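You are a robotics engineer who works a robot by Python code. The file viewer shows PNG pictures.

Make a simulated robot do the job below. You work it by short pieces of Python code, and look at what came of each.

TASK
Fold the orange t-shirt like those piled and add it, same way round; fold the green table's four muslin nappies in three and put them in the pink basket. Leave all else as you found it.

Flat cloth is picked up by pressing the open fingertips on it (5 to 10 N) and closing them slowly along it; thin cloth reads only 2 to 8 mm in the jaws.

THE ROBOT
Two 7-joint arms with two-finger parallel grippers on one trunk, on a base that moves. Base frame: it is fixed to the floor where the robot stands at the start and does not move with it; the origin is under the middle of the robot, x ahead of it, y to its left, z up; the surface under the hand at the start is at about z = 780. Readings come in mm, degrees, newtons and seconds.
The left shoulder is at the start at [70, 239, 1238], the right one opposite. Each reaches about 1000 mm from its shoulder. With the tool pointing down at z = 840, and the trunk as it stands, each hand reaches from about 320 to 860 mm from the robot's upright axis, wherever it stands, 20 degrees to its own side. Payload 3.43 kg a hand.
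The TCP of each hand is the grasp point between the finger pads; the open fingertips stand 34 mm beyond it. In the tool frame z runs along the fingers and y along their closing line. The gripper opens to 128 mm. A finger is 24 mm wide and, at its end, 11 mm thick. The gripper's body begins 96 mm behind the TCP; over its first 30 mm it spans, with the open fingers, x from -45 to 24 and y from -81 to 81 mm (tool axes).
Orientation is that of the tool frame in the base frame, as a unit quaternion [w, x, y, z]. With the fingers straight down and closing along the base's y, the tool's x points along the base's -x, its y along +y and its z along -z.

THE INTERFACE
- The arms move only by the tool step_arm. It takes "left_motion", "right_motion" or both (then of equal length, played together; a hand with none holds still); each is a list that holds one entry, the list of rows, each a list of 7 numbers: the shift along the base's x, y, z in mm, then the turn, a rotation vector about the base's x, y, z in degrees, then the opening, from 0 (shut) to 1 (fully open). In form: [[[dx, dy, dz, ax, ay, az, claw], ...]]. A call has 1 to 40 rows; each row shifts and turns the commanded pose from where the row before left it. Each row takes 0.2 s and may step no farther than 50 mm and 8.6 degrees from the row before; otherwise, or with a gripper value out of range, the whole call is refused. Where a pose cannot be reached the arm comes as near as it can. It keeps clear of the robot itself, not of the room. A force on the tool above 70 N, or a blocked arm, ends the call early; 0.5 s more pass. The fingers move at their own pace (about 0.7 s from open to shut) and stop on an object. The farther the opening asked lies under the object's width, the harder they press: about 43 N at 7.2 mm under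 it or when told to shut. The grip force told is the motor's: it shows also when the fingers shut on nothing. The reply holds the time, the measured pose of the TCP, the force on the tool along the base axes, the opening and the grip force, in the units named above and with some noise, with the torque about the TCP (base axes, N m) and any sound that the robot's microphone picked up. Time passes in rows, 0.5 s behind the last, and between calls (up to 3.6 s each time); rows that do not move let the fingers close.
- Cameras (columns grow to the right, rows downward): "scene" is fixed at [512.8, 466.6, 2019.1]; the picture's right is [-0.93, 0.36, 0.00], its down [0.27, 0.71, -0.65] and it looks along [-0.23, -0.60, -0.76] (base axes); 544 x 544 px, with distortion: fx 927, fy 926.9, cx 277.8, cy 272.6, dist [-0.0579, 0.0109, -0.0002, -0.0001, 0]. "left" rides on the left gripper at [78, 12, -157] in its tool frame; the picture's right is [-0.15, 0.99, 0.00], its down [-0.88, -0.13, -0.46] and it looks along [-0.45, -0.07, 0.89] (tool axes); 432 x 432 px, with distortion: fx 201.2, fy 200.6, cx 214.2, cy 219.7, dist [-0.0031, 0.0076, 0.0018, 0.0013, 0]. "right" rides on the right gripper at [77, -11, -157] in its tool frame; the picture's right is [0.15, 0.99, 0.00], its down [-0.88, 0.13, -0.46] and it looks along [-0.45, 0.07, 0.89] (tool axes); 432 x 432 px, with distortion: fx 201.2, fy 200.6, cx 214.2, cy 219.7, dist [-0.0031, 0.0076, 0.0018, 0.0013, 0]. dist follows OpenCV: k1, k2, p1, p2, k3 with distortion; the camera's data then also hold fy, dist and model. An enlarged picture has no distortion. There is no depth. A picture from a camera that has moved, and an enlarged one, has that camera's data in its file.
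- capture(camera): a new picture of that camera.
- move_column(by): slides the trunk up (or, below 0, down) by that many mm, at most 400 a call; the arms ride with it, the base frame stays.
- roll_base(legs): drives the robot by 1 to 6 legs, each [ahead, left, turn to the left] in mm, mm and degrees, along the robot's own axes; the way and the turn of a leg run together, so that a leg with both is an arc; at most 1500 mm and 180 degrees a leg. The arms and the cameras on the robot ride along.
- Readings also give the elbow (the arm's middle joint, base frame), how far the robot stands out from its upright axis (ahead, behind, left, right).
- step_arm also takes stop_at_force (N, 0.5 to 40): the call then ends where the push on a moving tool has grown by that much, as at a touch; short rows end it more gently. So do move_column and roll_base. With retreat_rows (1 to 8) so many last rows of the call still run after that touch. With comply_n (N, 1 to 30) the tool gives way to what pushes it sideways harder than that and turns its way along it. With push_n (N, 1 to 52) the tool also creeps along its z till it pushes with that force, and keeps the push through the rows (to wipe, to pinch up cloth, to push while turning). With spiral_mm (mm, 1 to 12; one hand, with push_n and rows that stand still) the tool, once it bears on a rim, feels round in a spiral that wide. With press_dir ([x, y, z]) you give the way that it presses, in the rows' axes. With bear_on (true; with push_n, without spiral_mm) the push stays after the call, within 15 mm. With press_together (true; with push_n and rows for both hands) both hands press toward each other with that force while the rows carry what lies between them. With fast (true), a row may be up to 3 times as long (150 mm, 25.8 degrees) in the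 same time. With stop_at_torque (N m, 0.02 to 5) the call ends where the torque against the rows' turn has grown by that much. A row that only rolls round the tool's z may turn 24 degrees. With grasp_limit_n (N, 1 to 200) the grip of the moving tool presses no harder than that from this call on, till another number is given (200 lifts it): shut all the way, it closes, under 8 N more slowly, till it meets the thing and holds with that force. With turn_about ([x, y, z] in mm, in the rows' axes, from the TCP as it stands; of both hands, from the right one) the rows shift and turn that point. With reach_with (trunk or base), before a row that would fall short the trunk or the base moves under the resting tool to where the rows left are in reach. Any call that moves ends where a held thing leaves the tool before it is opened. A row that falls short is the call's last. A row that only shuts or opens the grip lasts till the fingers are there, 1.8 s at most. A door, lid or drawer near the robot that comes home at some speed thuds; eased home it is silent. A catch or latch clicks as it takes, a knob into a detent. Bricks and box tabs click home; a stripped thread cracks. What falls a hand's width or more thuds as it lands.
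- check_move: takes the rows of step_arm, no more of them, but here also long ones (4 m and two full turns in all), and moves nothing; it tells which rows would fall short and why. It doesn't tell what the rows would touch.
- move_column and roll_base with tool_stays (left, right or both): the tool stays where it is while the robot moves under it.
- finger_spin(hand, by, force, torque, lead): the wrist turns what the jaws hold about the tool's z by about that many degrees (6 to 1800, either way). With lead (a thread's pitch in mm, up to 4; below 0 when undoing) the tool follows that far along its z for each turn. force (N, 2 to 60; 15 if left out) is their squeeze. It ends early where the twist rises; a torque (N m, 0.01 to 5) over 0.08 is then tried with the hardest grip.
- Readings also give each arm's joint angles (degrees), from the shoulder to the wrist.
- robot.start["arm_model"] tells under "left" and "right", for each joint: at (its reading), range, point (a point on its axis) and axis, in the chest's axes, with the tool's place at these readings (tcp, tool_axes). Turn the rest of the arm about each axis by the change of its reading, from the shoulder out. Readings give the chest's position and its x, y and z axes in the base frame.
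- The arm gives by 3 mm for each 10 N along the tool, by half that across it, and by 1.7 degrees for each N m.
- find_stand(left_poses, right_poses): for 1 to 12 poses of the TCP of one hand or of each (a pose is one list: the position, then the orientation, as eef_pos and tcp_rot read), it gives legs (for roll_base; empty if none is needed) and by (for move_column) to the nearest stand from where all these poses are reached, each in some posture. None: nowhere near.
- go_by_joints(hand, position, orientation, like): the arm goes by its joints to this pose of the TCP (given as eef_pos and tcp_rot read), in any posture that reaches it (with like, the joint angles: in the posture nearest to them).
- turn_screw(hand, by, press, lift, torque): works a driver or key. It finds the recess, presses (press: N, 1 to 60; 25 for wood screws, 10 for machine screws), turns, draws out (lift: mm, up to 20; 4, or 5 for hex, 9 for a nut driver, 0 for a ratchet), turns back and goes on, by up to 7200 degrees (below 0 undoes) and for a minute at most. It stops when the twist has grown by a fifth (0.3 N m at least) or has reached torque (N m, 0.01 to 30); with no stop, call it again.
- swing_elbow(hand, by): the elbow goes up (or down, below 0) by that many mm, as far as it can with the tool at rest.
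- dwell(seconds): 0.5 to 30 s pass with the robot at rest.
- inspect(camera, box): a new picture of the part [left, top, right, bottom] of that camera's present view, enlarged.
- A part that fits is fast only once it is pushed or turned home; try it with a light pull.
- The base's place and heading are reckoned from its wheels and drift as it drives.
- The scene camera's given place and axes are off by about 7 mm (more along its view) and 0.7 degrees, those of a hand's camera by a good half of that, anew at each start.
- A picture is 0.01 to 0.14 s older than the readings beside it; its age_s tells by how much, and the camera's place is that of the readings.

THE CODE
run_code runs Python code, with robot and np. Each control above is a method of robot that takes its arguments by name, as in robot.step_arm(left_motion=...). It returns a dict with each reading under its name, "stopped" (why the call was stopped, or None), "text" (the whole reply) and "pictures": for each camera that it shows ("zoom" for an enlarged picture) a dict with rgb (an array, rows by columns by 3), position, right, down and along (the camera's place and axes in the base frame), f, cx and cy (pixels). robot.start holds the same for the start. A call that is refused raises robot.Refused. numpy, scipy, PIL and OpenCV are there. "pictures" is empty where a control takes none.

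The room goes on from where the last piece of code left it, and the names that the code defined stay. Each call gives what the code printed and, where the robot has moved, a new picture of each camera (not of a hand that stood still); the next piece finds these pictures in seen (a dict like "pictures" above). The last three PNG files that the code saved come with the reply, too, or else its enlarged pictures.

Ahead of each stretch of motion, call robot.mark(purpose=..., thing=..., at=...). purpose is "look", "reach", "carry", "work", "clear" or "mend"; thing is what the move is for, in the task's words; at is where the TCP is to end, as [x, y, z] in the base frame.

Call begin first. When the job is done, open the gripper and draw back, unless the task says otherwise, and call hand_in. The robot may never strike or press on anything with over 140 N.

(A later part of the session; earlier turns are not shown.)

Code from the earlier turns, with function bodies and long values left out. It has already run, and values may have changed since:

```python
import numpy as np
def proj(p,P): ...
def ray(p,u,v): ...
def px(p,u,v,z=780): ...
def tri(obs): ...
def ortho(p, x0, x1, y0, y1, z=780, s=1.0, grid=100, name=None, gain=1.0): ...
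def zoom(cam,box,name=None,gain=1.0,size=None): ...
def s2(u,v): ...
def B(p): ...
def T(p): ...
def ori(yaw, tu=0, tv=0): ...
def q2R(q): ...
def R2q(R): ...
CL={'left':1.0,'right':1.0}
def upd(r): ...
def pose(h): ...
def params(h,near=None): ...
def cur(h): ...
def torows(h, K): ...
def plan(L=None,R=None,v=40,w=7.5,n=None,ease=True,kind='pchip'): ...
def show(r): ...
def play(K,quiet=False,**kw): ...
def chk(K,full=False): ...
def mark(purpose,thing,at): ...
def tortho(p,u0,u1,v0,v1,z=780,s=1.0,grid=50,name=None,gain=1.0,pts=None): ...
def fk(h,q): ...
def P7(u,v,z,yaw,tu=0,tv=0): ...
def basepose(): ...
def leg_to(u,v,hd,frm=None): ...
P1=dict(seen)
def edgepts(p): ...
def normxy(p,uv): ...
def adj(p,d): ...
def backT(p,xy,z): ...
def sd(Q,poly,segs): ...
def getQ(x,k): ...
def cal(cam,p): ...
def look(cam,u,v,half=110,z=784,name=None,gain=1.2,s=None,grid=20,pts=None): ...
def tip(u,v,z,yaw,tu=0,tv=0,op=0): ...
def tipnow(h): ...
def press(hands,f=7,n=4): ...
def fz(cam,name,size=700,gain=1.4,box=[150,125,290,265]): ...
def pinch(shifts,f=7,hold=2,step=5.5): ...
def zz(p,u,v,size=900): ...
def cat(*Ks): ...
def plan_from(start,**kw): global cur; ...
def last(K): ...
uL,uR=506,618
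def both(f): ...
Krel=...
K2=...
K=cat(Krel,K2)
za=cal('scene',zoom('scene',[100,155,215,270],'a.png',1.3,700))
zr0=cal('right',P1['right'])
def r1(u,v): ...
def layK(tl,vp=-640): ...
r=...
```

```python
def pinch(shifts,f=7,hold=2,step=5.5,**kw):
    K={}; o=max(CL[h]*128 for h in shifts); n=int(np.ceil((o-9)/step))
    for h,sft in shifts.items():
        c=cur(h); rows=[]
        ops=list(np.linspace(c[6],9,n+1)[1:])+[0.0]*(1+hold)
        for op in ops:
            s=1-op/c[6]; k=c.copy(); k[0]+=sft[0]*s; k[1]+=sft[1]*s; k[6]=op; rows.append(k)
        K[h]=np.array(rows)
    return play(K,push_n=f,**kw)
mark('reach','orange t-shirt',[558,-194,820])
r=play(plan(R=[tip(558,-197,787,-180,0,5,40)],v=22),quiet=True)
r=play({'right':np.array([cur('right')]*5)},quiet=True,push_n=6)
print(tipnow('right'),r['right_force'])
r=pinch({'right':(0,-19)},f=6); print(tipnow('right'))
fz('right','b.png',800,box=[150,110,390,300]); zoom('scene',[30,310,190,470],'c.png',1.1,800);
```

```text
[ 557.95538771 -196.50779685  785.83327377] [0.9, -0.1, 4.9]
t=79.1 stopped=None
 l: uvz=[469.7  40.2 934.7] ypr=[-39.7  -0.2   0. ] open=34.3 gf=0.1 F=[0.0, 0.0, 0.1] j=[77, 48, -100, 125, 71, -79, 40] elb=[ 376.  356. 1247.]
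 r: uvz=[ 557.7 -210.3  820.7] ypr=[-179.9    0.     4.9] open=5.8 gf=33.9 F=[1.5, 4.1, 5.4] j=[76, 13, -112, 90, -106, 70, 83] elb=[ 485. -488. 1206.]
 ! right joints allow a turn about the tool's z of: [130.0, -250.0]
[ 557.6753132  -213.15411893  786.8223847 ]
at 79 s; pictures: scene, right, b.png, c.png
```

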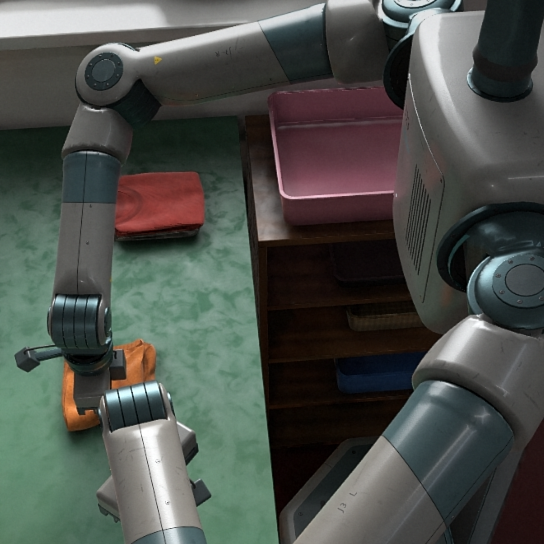

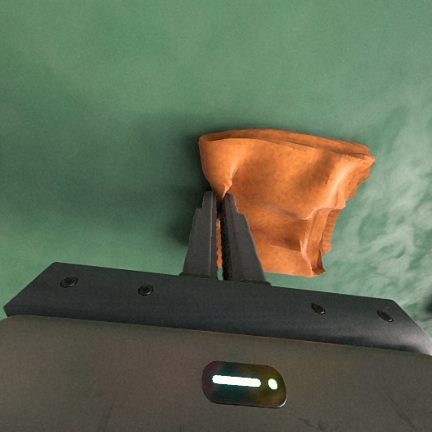

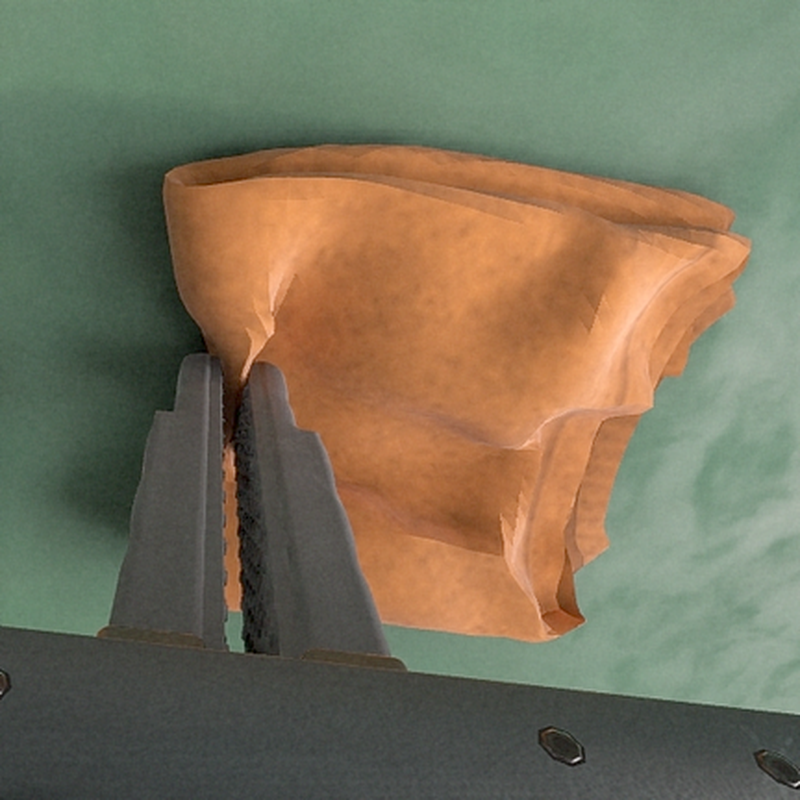

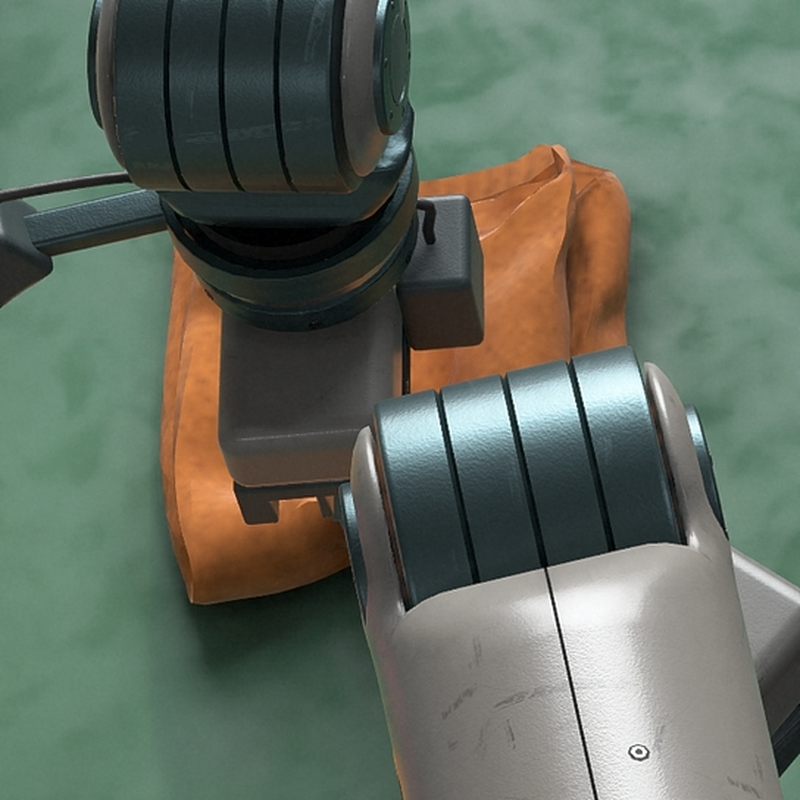

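```python
mark('carry','orange t-shirt',[560,-659,1010])
K=plan(R=[tip(557,-245,865,-180,0,5),tip(557,-335,955,-185,0,0),tip(565,-470,985,-222,-4,0),tip(572,-600,985,-258,-10,0),tip(560,-655,980,-270,-14,0)],v=32,w=6)
r=chk(K)
r=play(K); print(tipnow('right'))
zoom('scene',[40,40,260,260],'a.png',1.3,900); fz('right','b.png',800,box=[110,90,330,310]);
```

```text
check 25 rows: every row is in reach
t=85.4 stopped=None
 l: uvz=[469.9  38.3 934.9] ypr=[-39.7  -0.2  -0.1] open=34.3 gf=0.2 F=[0.3, -0.1, 0.1] j=[77, 48, -100, 125, 71, -79, 40] elb=[ 376.  356. 1247.]
 r: uvz=[ 551.3 -657.3 1010.7] ypr=[-2.699e+02 -1.360e+01  2.000e-01] open=5.1 gf=31.0 F=[0.3, -0.8, 0.6] j=[91, 76, -104, 113, -104, 67, 130] elb=[ 210. -828. 1316.]
 ! right joints allow a turn about the tool's z of: [40.0, -300.0]
[ 559.22981323 -657.37230444  977.64763347]
at 86 s; pictures: scene, right, a.png, b.png
```

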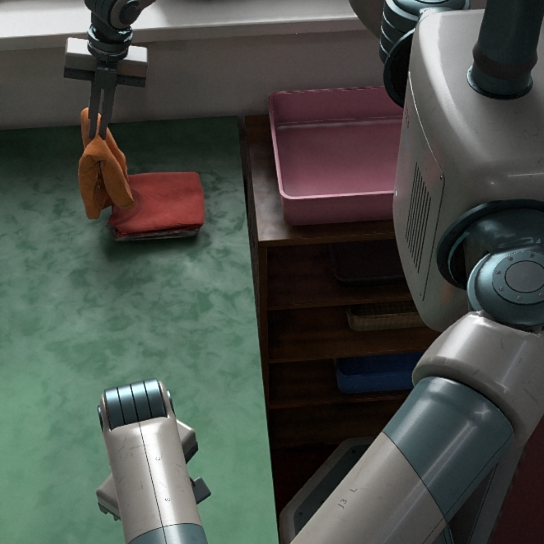

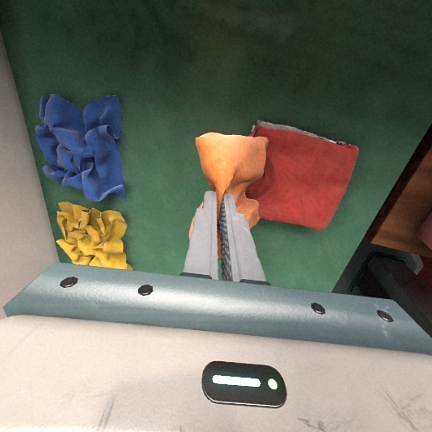

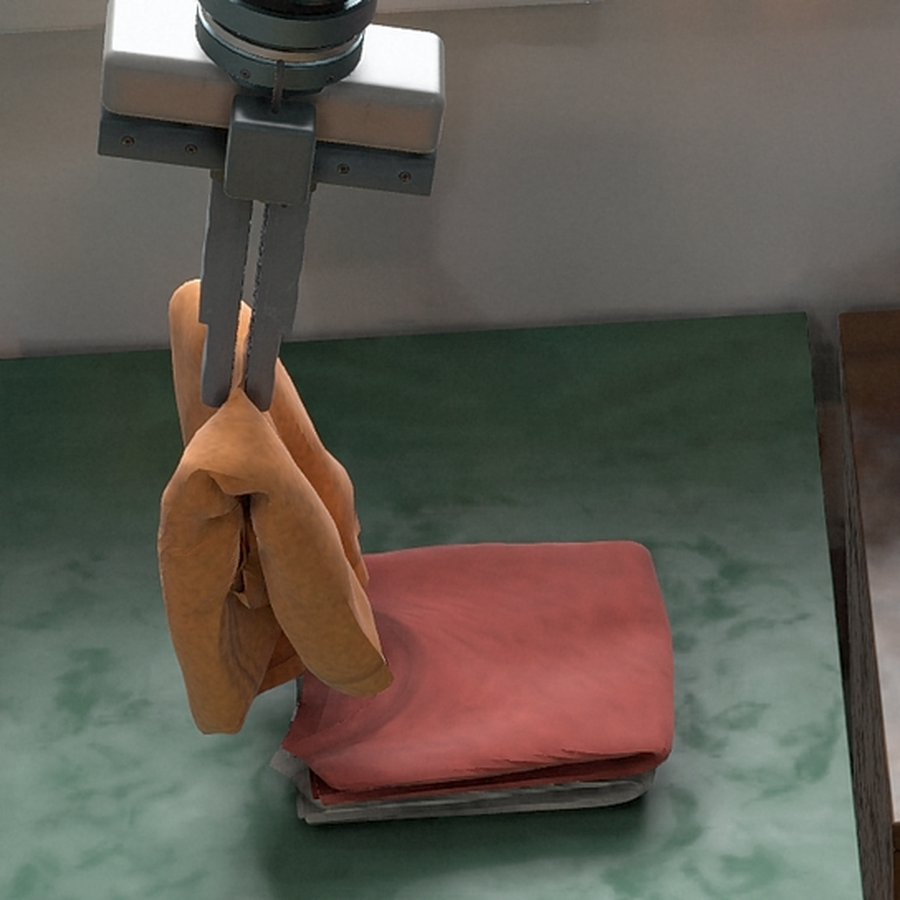

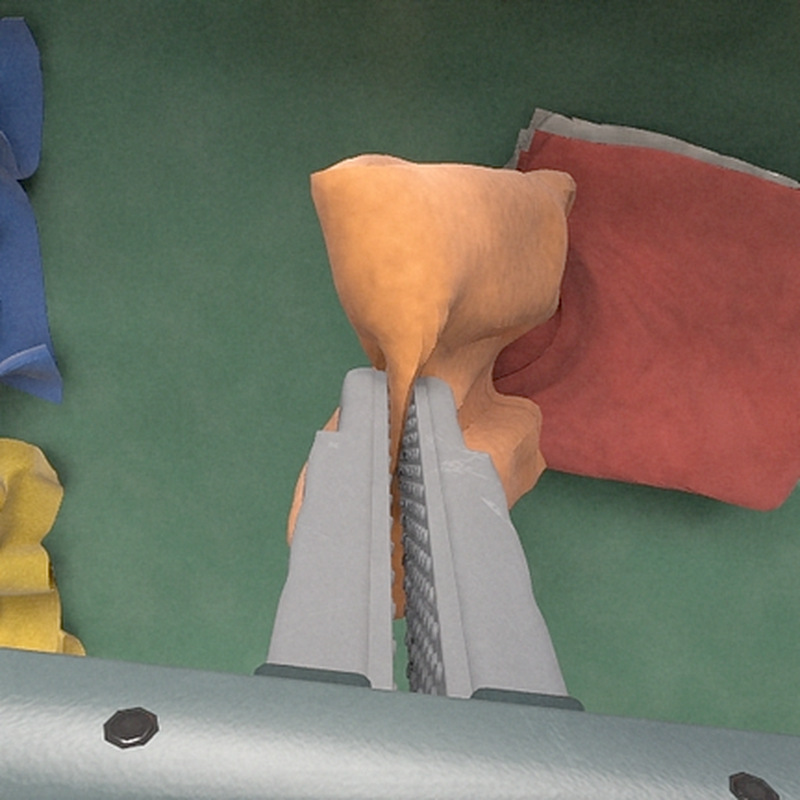

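```python
za=cal('scene',zoom('scene',[40,40,260,260],'a.png',1.3,900)); zb=cal('right',zoom('right',[110,90,330,310],'b.png',1.4,800))
def atv(p,u,v,vv):
    d=T(ray(p,u,v)); o=T(p['position']); return o+d*(vv-o[1])/d[1]
for n,uv in [('hem near',(375,692)),('hem near2',(391,680)),('collar near',(222,733)),('fold corner near',(205,470)),('fold far',(190,282))]:
    print(n,[atv(*zz(za,*uv),vv).round() for vv in (-590,-610,-725)])
X,e=tri([zz(za,391,682),zz(zb,545,468,800)]); print(T(X),e)
tortho(zb,380,660,-800,-520,z=808,s=3,name='c.png');
```

```text
hem near [array([ 519., -590.,  863.]), array([ 522., -610.,  843.]), array([ 536., -725.,  730.])]
hem near2 [array([ 511., -590.,  869.]), array([ 514., -610.,  850.]), array([ 528., -725.,  738.])]
collar near [array([ 588., -590.,  844.]), array([ 591., -610.,  824.]), array([ 613., -725.,  709.])]
fold corner near [array([ 572., -590.,  995.]), array([ 576., -610.,  977.]), array([ 596., -725.,  877.])]
fold far [array([ 564., -590., 1091.]), array([ 567., -610., 1075.]), array([ 586., -725.,  984.])]
[ 508.76111967 -598.31724776  860.62102217] [array([ 5.2, -0.8]), array([-4.5, -0.5])]
at 86 s; pictures: a.png, b.png, c.png
```

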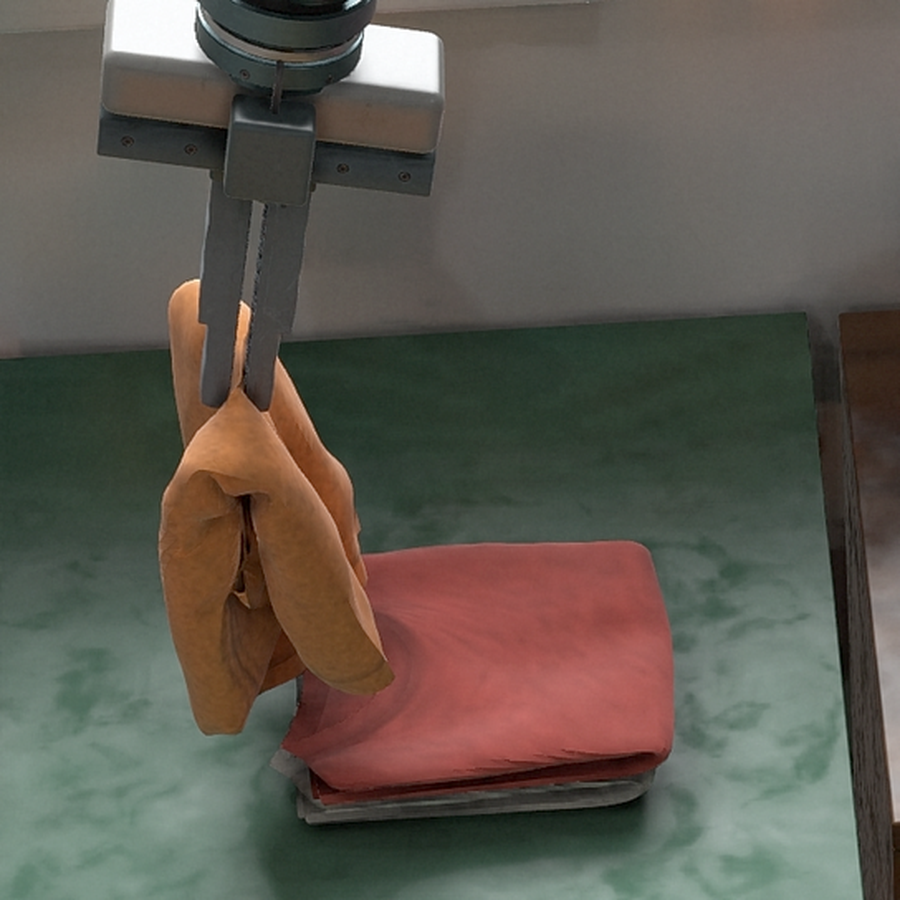

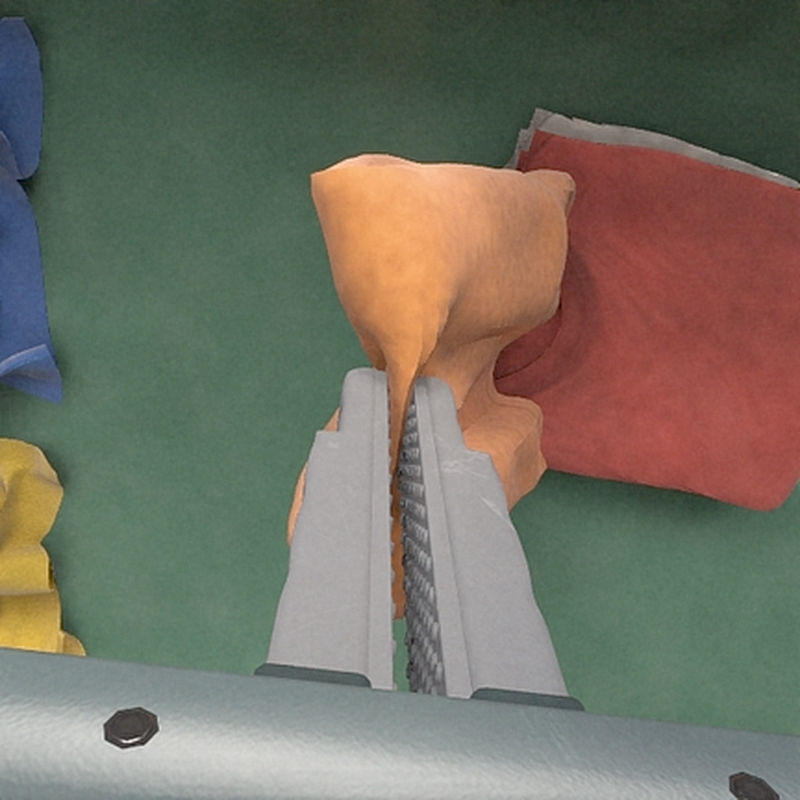

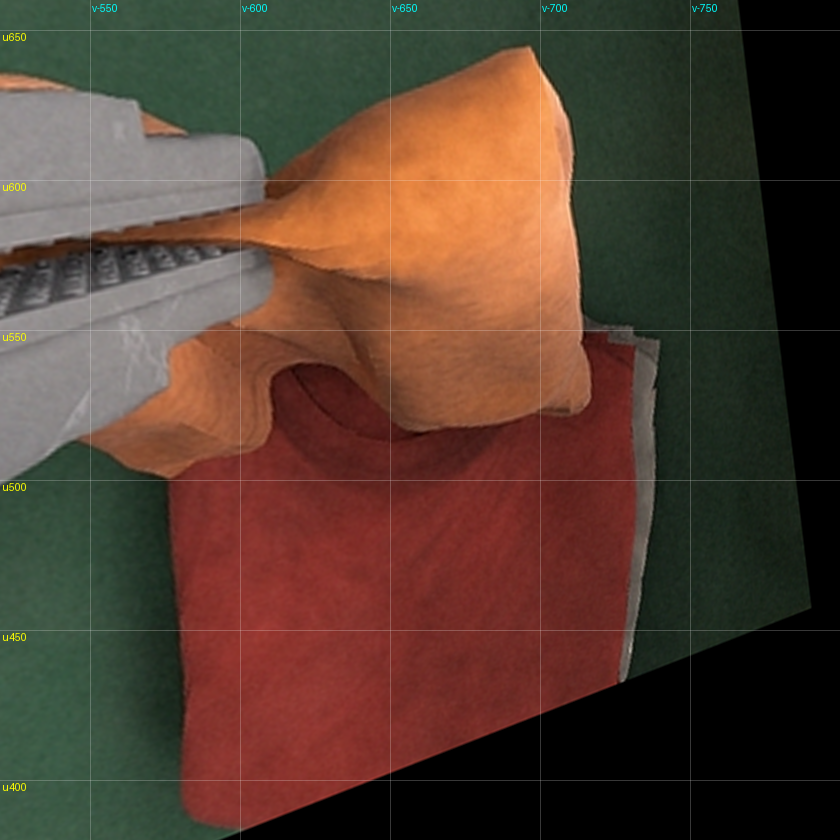

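```python
mark('carry','orange t-shirt',[400,-654,858])
K=plan(R=[tip(596,-654,955,-270,-27),tip(578,-654,932,-270,-33),tip(505,-654,908,-270,-40)],v=18,w=5)
r=chk(K)
r=play(K); print(tipnow('right'))
zoom('scene',[60,90,240,270],'a.png',1.3,900); fz('right','b.png',800,box=[90,70,330,310]);
```

```text
check 11 rows: every row is in reach
t=88.8 stopped=None
 l: uvz=[469.9  38.4 934.8] ypr=[-39.7  -0.2  -0.1] open=34.3 gf=0.1 F=[-0.1, -0.1, 0.0] j=[77, 48, -100, 125, 71, -79, 40] elb=[ 376.  356. 1247.]
 r: uvz=[ 483.  -653.9  934.3] ypr=[-2.701e+02 -4.010e+01 -2.000e-01] open=5.1 gf=30.3 F=[1.1, -2.9, 1.2] j=[67, 88, -107, 129, -165, 41, 169] elb=[ 116. -847. 1295.]
 ! right joints allow a turn about the tool's z of: [0.0, -340.0]
[ 504.94628037 -653.78821856  908.29998   ]
at 89 s; pictures: scene, right, a.png, b.png
```

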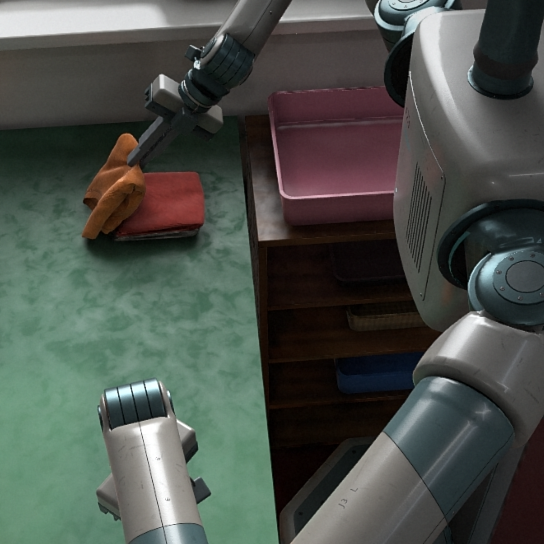

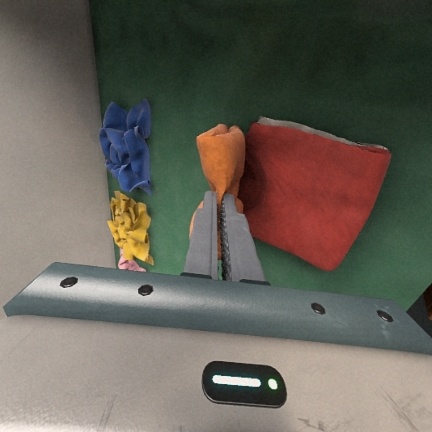

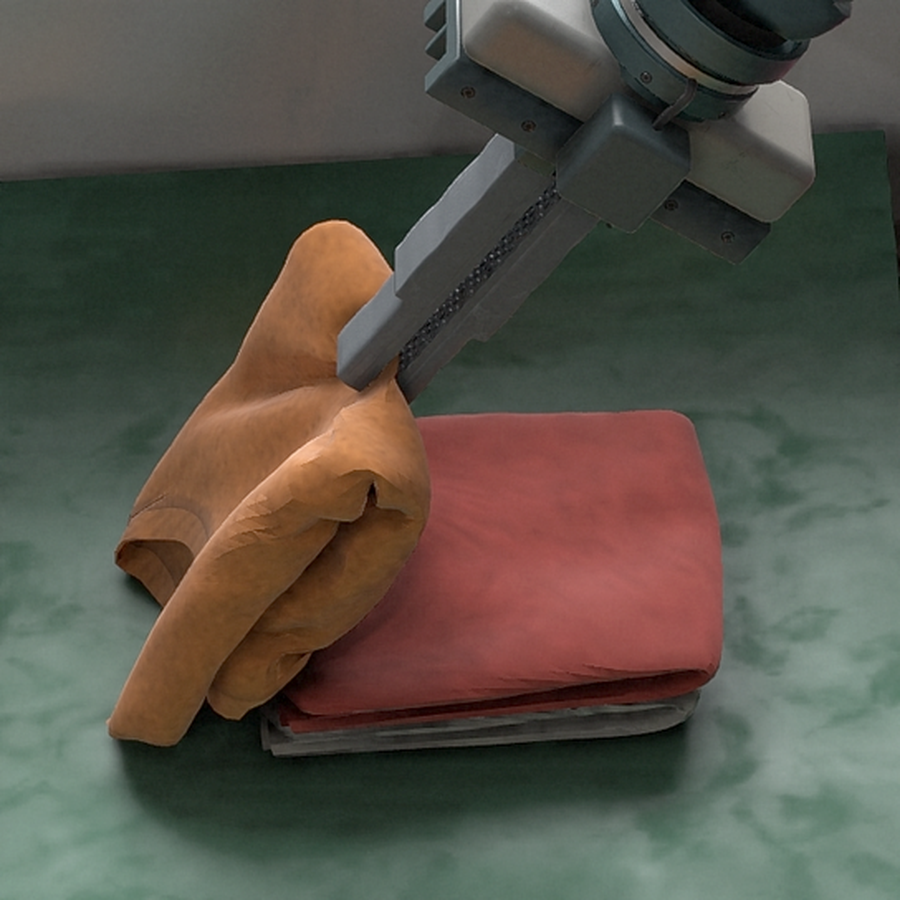

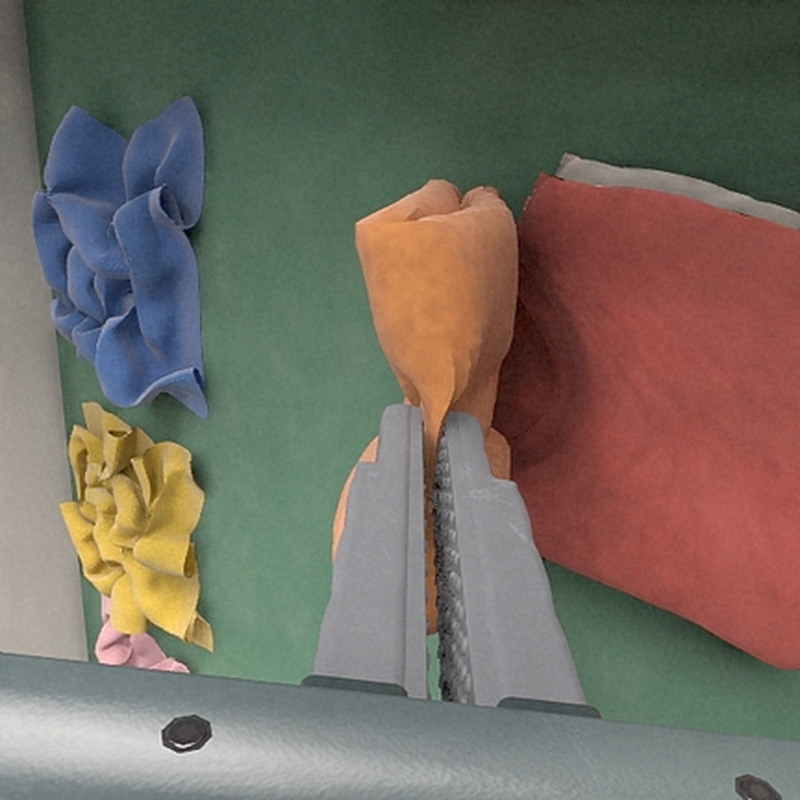

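```python
for tl in (40,34,28,22):
    K=plan(R=[tip(455,-654,875,-270,-(40+tl)/2),tip(415,-654,834,-270,-tl)],v=16,w=5)
    K2=plan_from(last(K),R=[tip(413,-654,835,-270,-tl,0,18),tip(392,-654,856,-270,-tl,0,18),tip(400,-620,900,-255,-tl/2,0,30)])
    r=chk(cat(K,K2))
```

```text
check 16 rows: every row is in reach
check 15 rows: every row is in reach
check 14 rows: every row is in reach
check 14 rows: every row is in reach
at 92 s; pictures: scene
```

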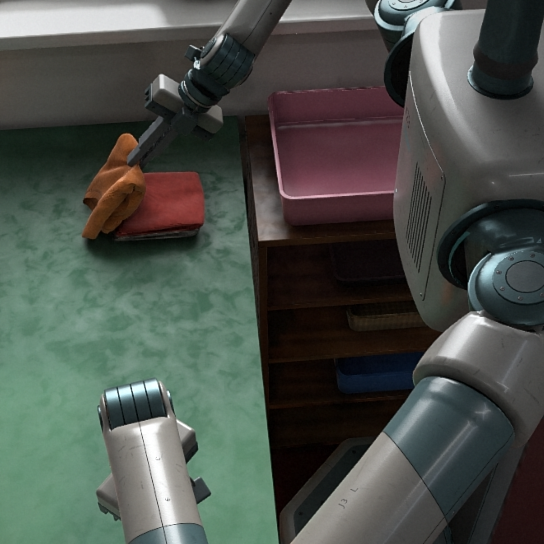

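```python
tl=36
K=plan(R=[tip(455,-654,875,-270,-38),tip(416,-654,834,-270,-tl)],v=16,w=5)
r=play(K); print(tipnow('right'))
zoom('scene',[80,120,230,270],'a.png',1.3,900); fz('right','b.png',800,box=[90,70,330,310]); look('scene',480,-660,130,z=822,name='c.png',grid=50,gain=1.3);
```

```text
t=101.7 stopped=None
 l: uvz=[469.9  38.6 934.8] ypr=[-39.7  -0.2  -0.1] open=34.3 gf=0.1 F=[-0.8, -0.8, 0.3] j=[77, 48, -100, 125, 71, -79, 40] elb=[ 376.  356. 1247.]
 r: uvz=[ 396.  -653.8  862.5] ypr=[-2.699e+02 -3.640e+01 -2.000e-01] open=5.1 gf=30.6 F=[1.4, -2.9, 2.7] j=[-41, 54, 12, 129, -151, 51, 123] elb=[ -56. -774. 1116.]
 ! right joints allow a turn about the tool's z of: [140.0, -320.0]
[ 416.18774596 -653.6802013   835.13863208]
at 102 s; pictures: scene, right, a.png, b.png, c.png
```

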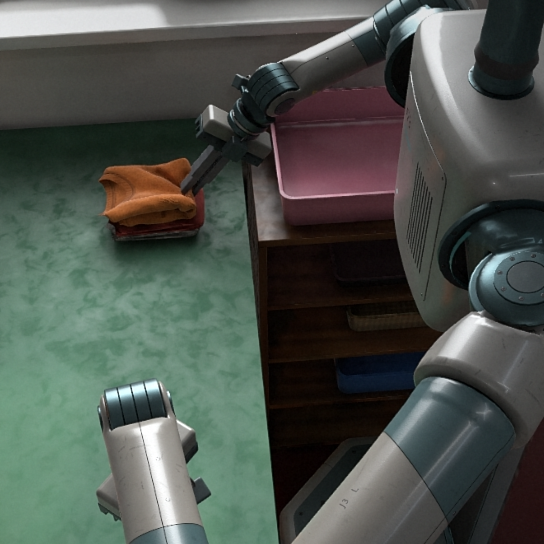

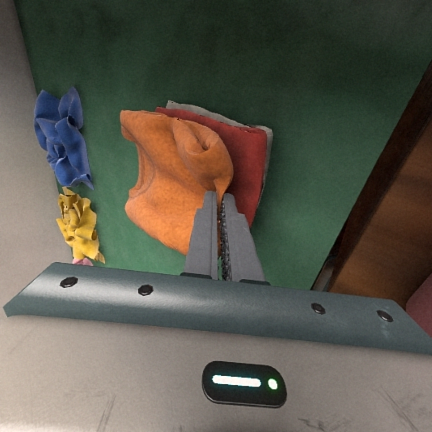

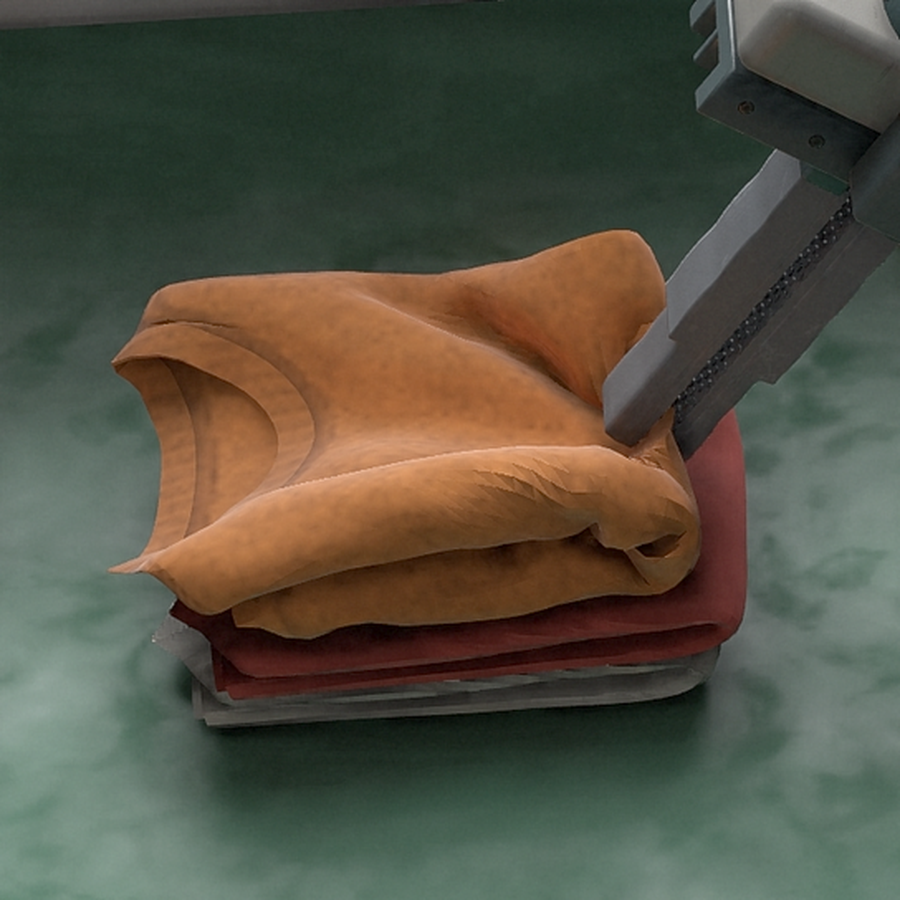

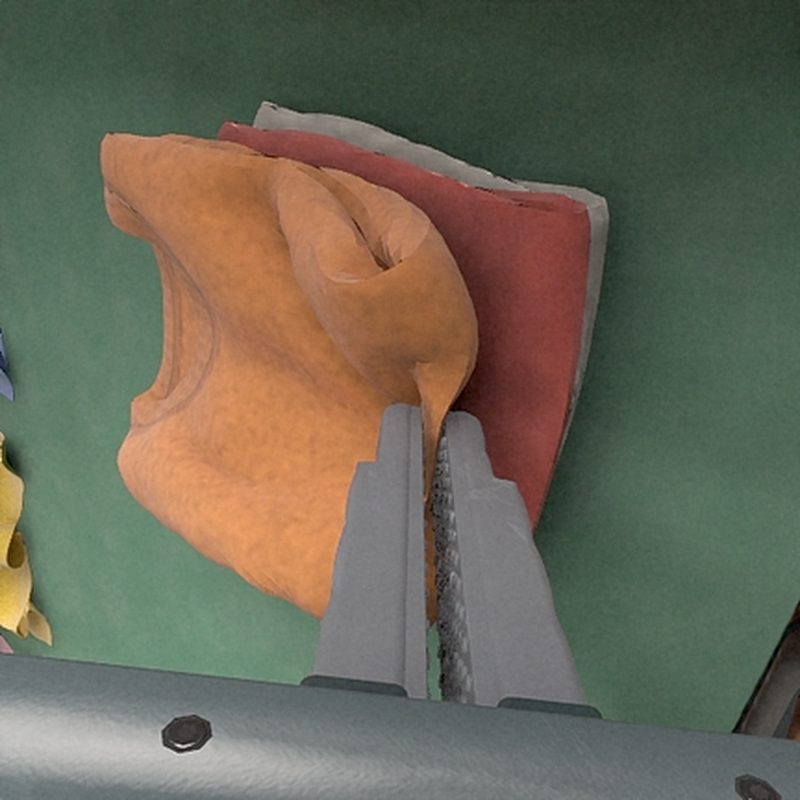

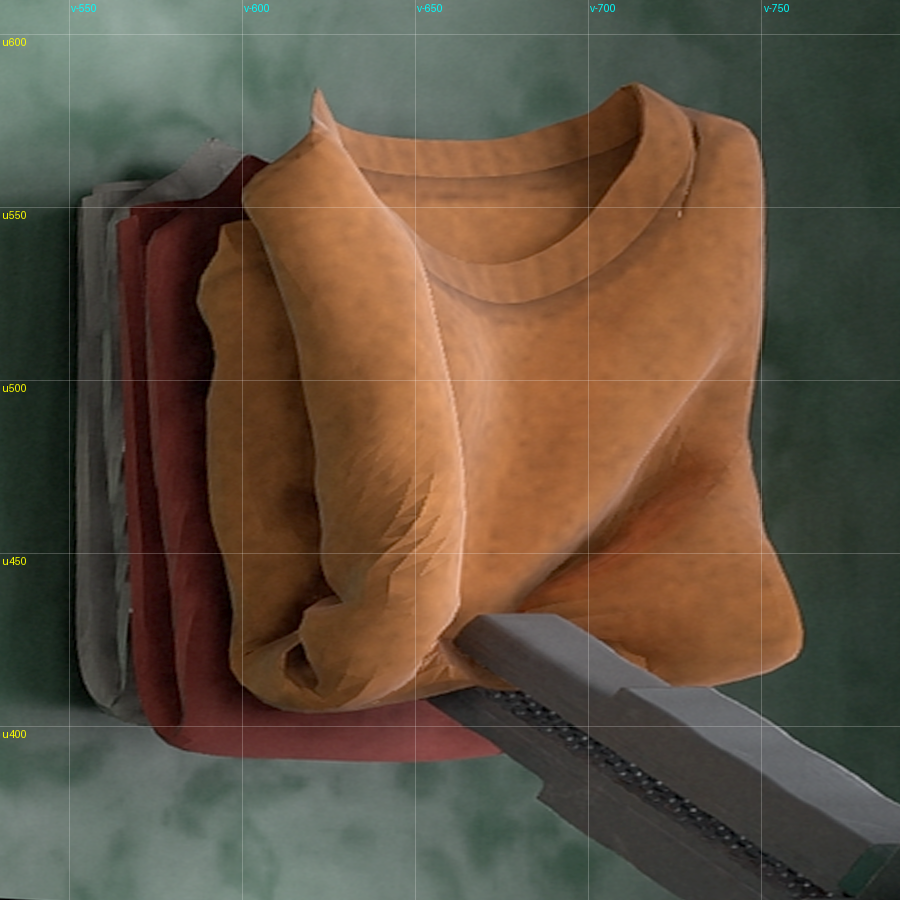

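```python
KR=[tip(410,-654,830,-270,-36),tip(405,-654,827,-270,-36),tip(404,-654,827,-270,-36,0,20),tip(403,-654,828,-270,-36,0,20),tip(401,-654,829,-270,-36,0,20),tip(392,-654,834,-270,-35,0,20),tip(380,-654,846,-270,-31,0,20),tip(372,-652,866,-268,-25,0,22),tip(372,-645,890,-265,-19,0,26),tip(378,-635,908,-260,-14,0,30)]
K={'right':np.array(KR)}; r=chk(K)
mark('clear','orange t-shirt',[370,-635,940])
r=play(K); print(tipnow('right'))
zoom('scene',[80,120,230,270],'a.png',1.3,900); look('right',480,-660,130,z=825,name='b.png',grid=50,gain=1.3);
```

```text
check 10 rows: every row is in reach
t=105.1 stopped=None
 l: uvz=[469.1  38.3 935.4] ypr=[-39.8  -0.2  -0.1] open=34.3 gf=0.0 F=[-0.3, 0.1, 0.0] j=[77, 48, -100, 125, 71, -79, 40] elb=[ 376.  356. 1247.]
 r: uvz=[ 368.5 -635.7  940.1] ypr=[-260.3  -13.7    0.3] open=30.3 gf=0.1 F=[0.2, -0.8, 0.7] j=[-42, 80, 16, 137, -125, 69, 128] elb=[  58. -843. 1251.]
 ! right joints allow a turn about the tool's z of: [80.0, -300.0]
[ 376.55520194 -635.91693479  907.06096222]
at 105 s; pictures: scene, right, a.png, b.png
```

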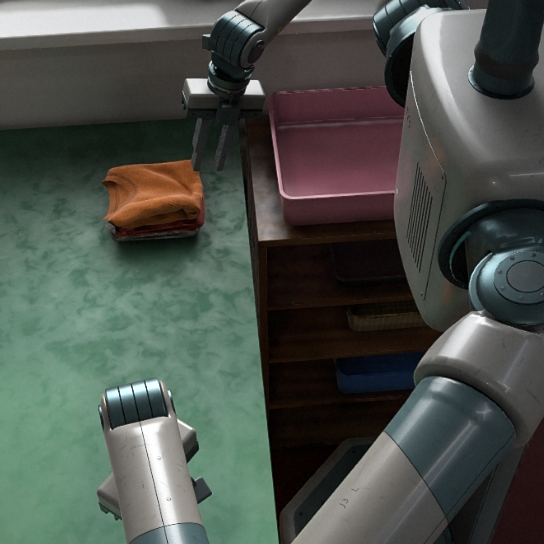

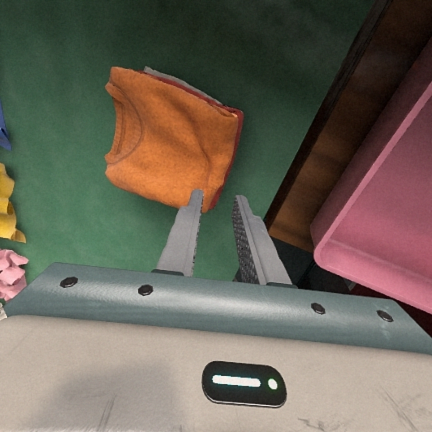

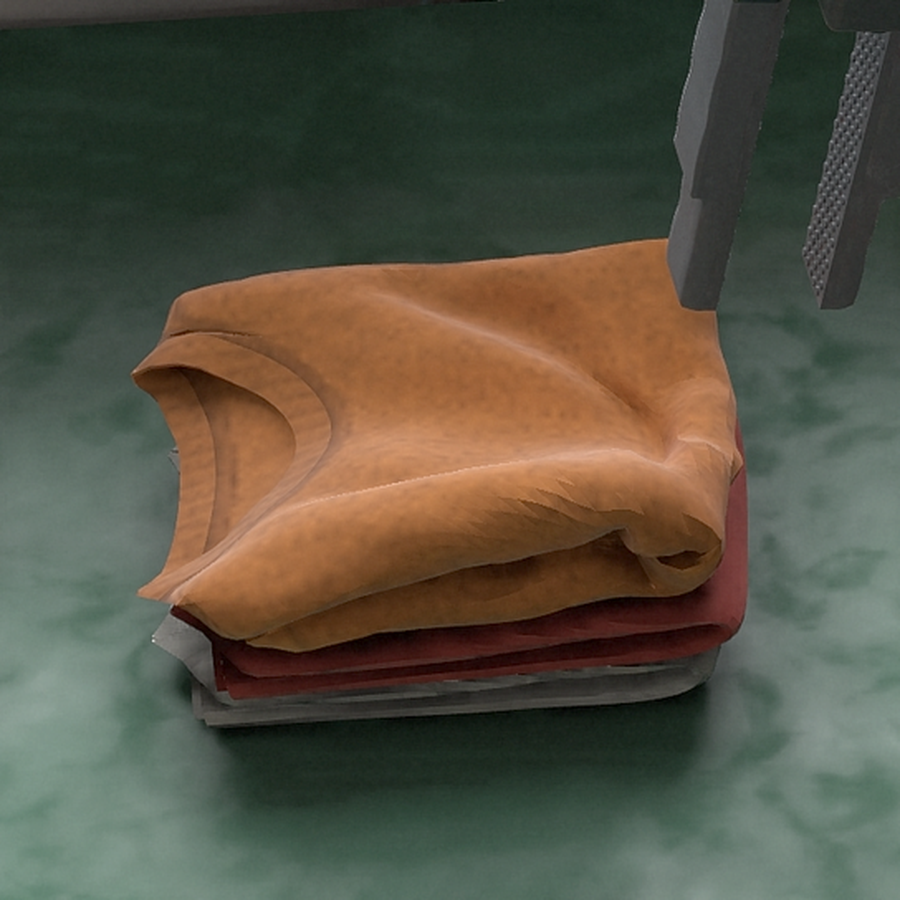

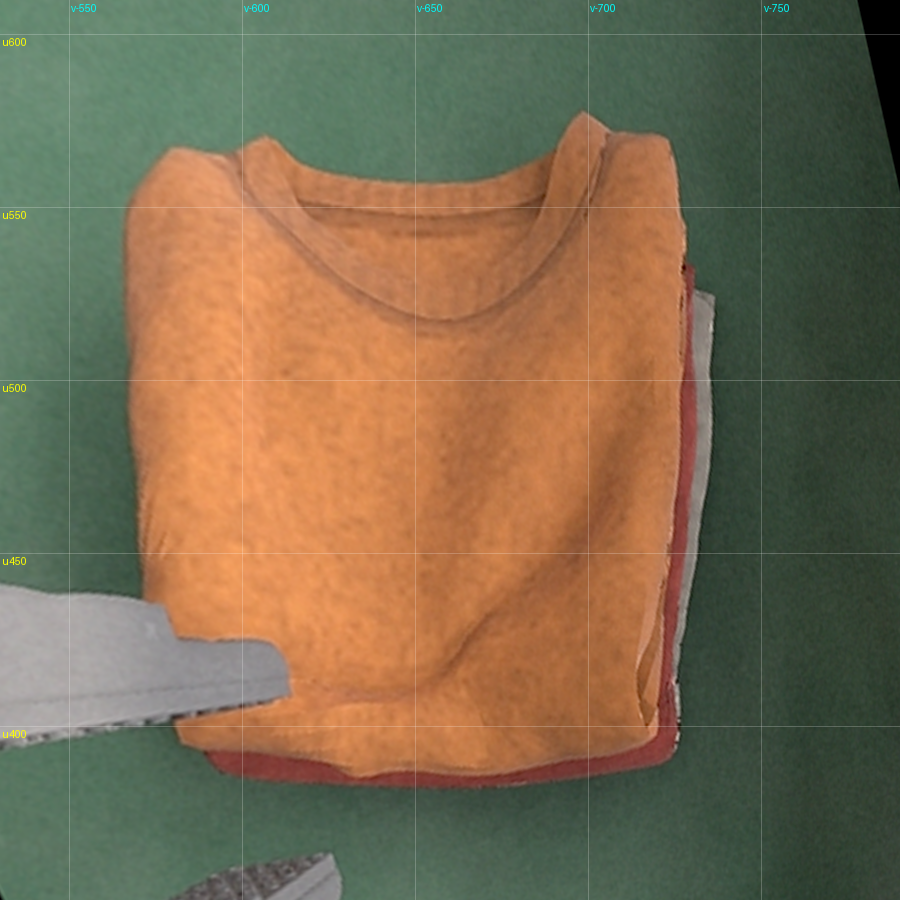

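```python
za=cal('scene',zoom('scene',[95,140,215,260],'a.png',1.3,900)); zb=cal('right',zoom('right',[95,55,255,215],'b.png',1.3,900))
```

```text
at 105 s; pictures: a.png, b.png
```

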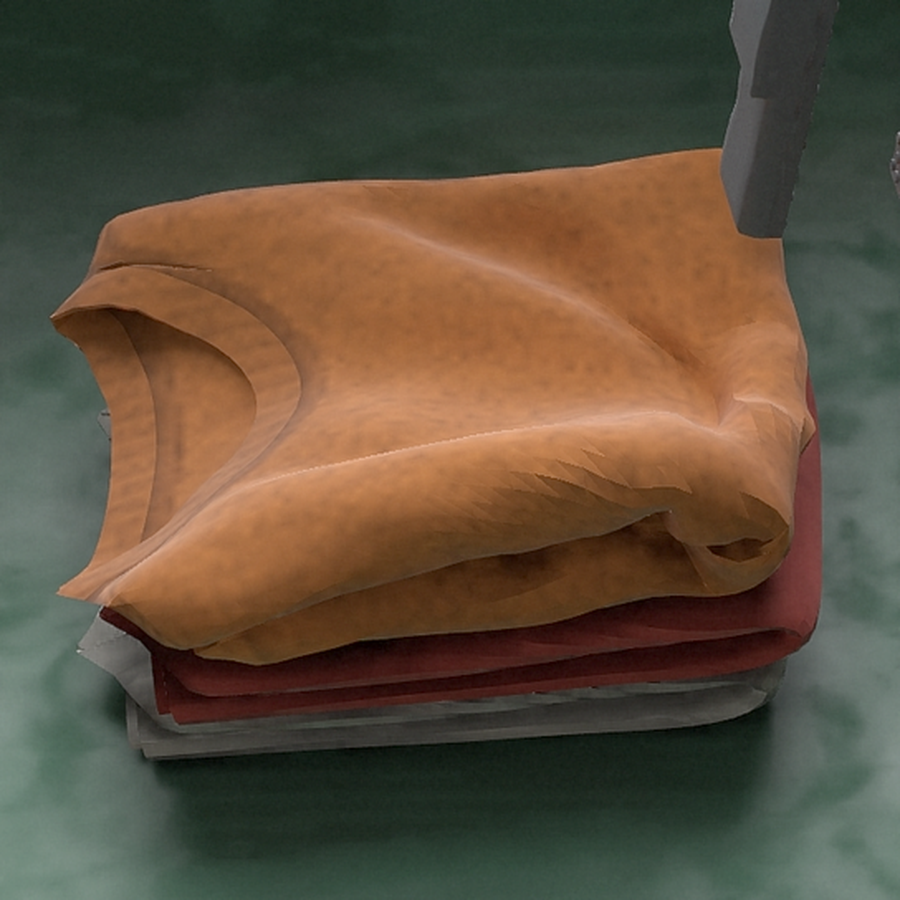

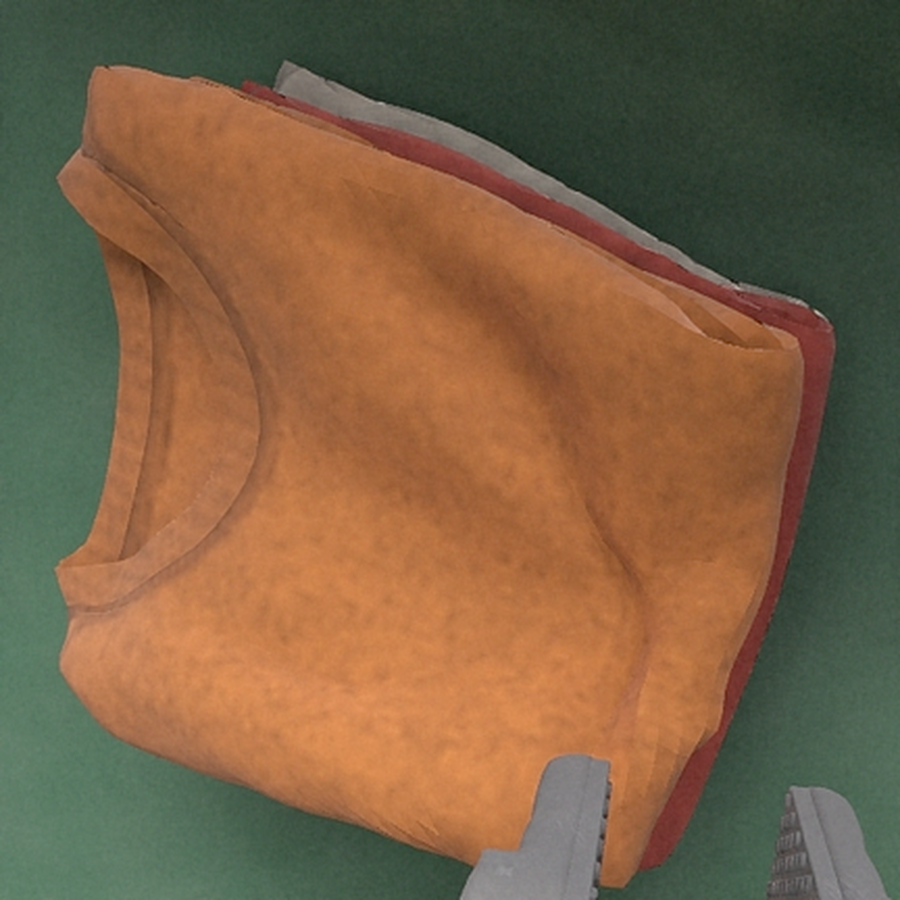

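```python
for n,a,b in [('collar -v',(52,318),(57,178)),('collar +v',(56,594),(55,570)),('neck',(301,385),(262,400)),('fold corner +v',(785,520),(625,885)),('wrinkle',(560,470),(410,830))]:
    X,e=tri([zz(za,*a),zz(zb,*b)]); print(n,T(X).round(1),e)
print([atv(*zz(za,600,420),vv).round() for vv in (-595,-605,-615)])
```

```text
collar -v [ 577.2 -699.   828.1] [array([3.7, 3.1]), array([-3.8, -3. ])]
collar +v [ 573.7 -606.2  824. ] [array([4.3, 2.7]), array([-3.4, -1.9])]
neck [ 515.8 -668.3  830.2] [array([1.5, 0.9]), array([-1.1, -0.7])]
fold corner +v [ 395.2 -593.3  847. ] [array([8.5, 0.7]), array([-5.9, -2.6])]
wrinkle [ 446.3 -594.4  866. ] [array([11.1,  3. ]), array([-8.3, -3.9])]
[array([ 440., -595.,  883.]), array([ 440., -605.,  873.]), array([ 441., -615.,  864.])]
at 105 s; pictures: none, as the robot has not moved
```

```python
mark('work','orange t-shirt',[462,-606,855])
K=plan(R=[tip(440,-610,900,-268,-4,0,62),tip(462,-606,872,-270,0,0,64),tip(462,-606,836,-270,0,0,64)],v=22)
r=chk(K); r=play(K,quiet=True)
K=plan(R=[tip(462,-606,812,-270,0,0,64)],v=5,ease=False)
r=play(K,stop_at_force=4); print(tipnow('right'))
zoom('scene',[95,140,215,260],'a.png',1.3,800)
K=plan(R=[tip(462,-606,870,-270,0,0,64),tip(450,-590,905,-262,0,0,60)],v=25)
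r=play(K)
zoom('scene',[95,140,215,260],'b.png',1.3,800); look('right',480,-660,130,z=825,name='c.png',grid=50,gain=1.3);
```

```text
check 8 rows: every row is in reach
t=108.5 stopped=None
 l: uvz=[469.8  39.3 934.6] ypr=[-39.8  -0.1   0. ] open=34.3 gf=0.1 F=[-0.4, 0.3, 0.2] j=[77, 48, -100, 125, 71, -79, 40] elb=[ 376.  356. 1247.]
 r: uvz=[ 463.2 -605.5  866.7] ypr=[-2.699e+02 -1.000e-01 -1.000e-01] open=61.9 gf=0.1 F=[0.6, 0.7, 4.9] j=[-66, 145, -1, 114, -108, 13, 166] elb=[ 412. -664. 1434.]
 ! right hand out of reach, approached as far as the arm can: row 2 (row 2: joint 1, 2 at its end (1 is at the shoulder); short by 3.0 mm and 0.0 degrees)
 ! right joints allow a turn about the tool's z of: [10.0, -340.0]
[ 463.24648962 -605.4872796   832.70006802]
t=110.9 stopped=None
 l: uvz=[470.   38.8 934.8] ypr=[-39.7  -0.2  -0.1] open=34.3 gf=0.0 F=[-1.0, 0.6, 0.4] j=[77, 48, -100, 125, 71, -79, 40] elb=[ 376.  356. 1247.]
 r: uvz=[ 449.4 -590.1  936.9] ypr=[-2.621e+02 -1.000e-01 -1.000e-01] open=59.2 gf=0.1 F=[0.4, 0.0, 0.1] j=[-54, 139, 2, 123, -99, 24, 148] elb=[ 360. -700. 1483.]
 ! right joints allow a turn about the tool's z of: [30.0, -320.0]
at 111 s; pictures: scene, right, a.png, b.png, c.png
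```

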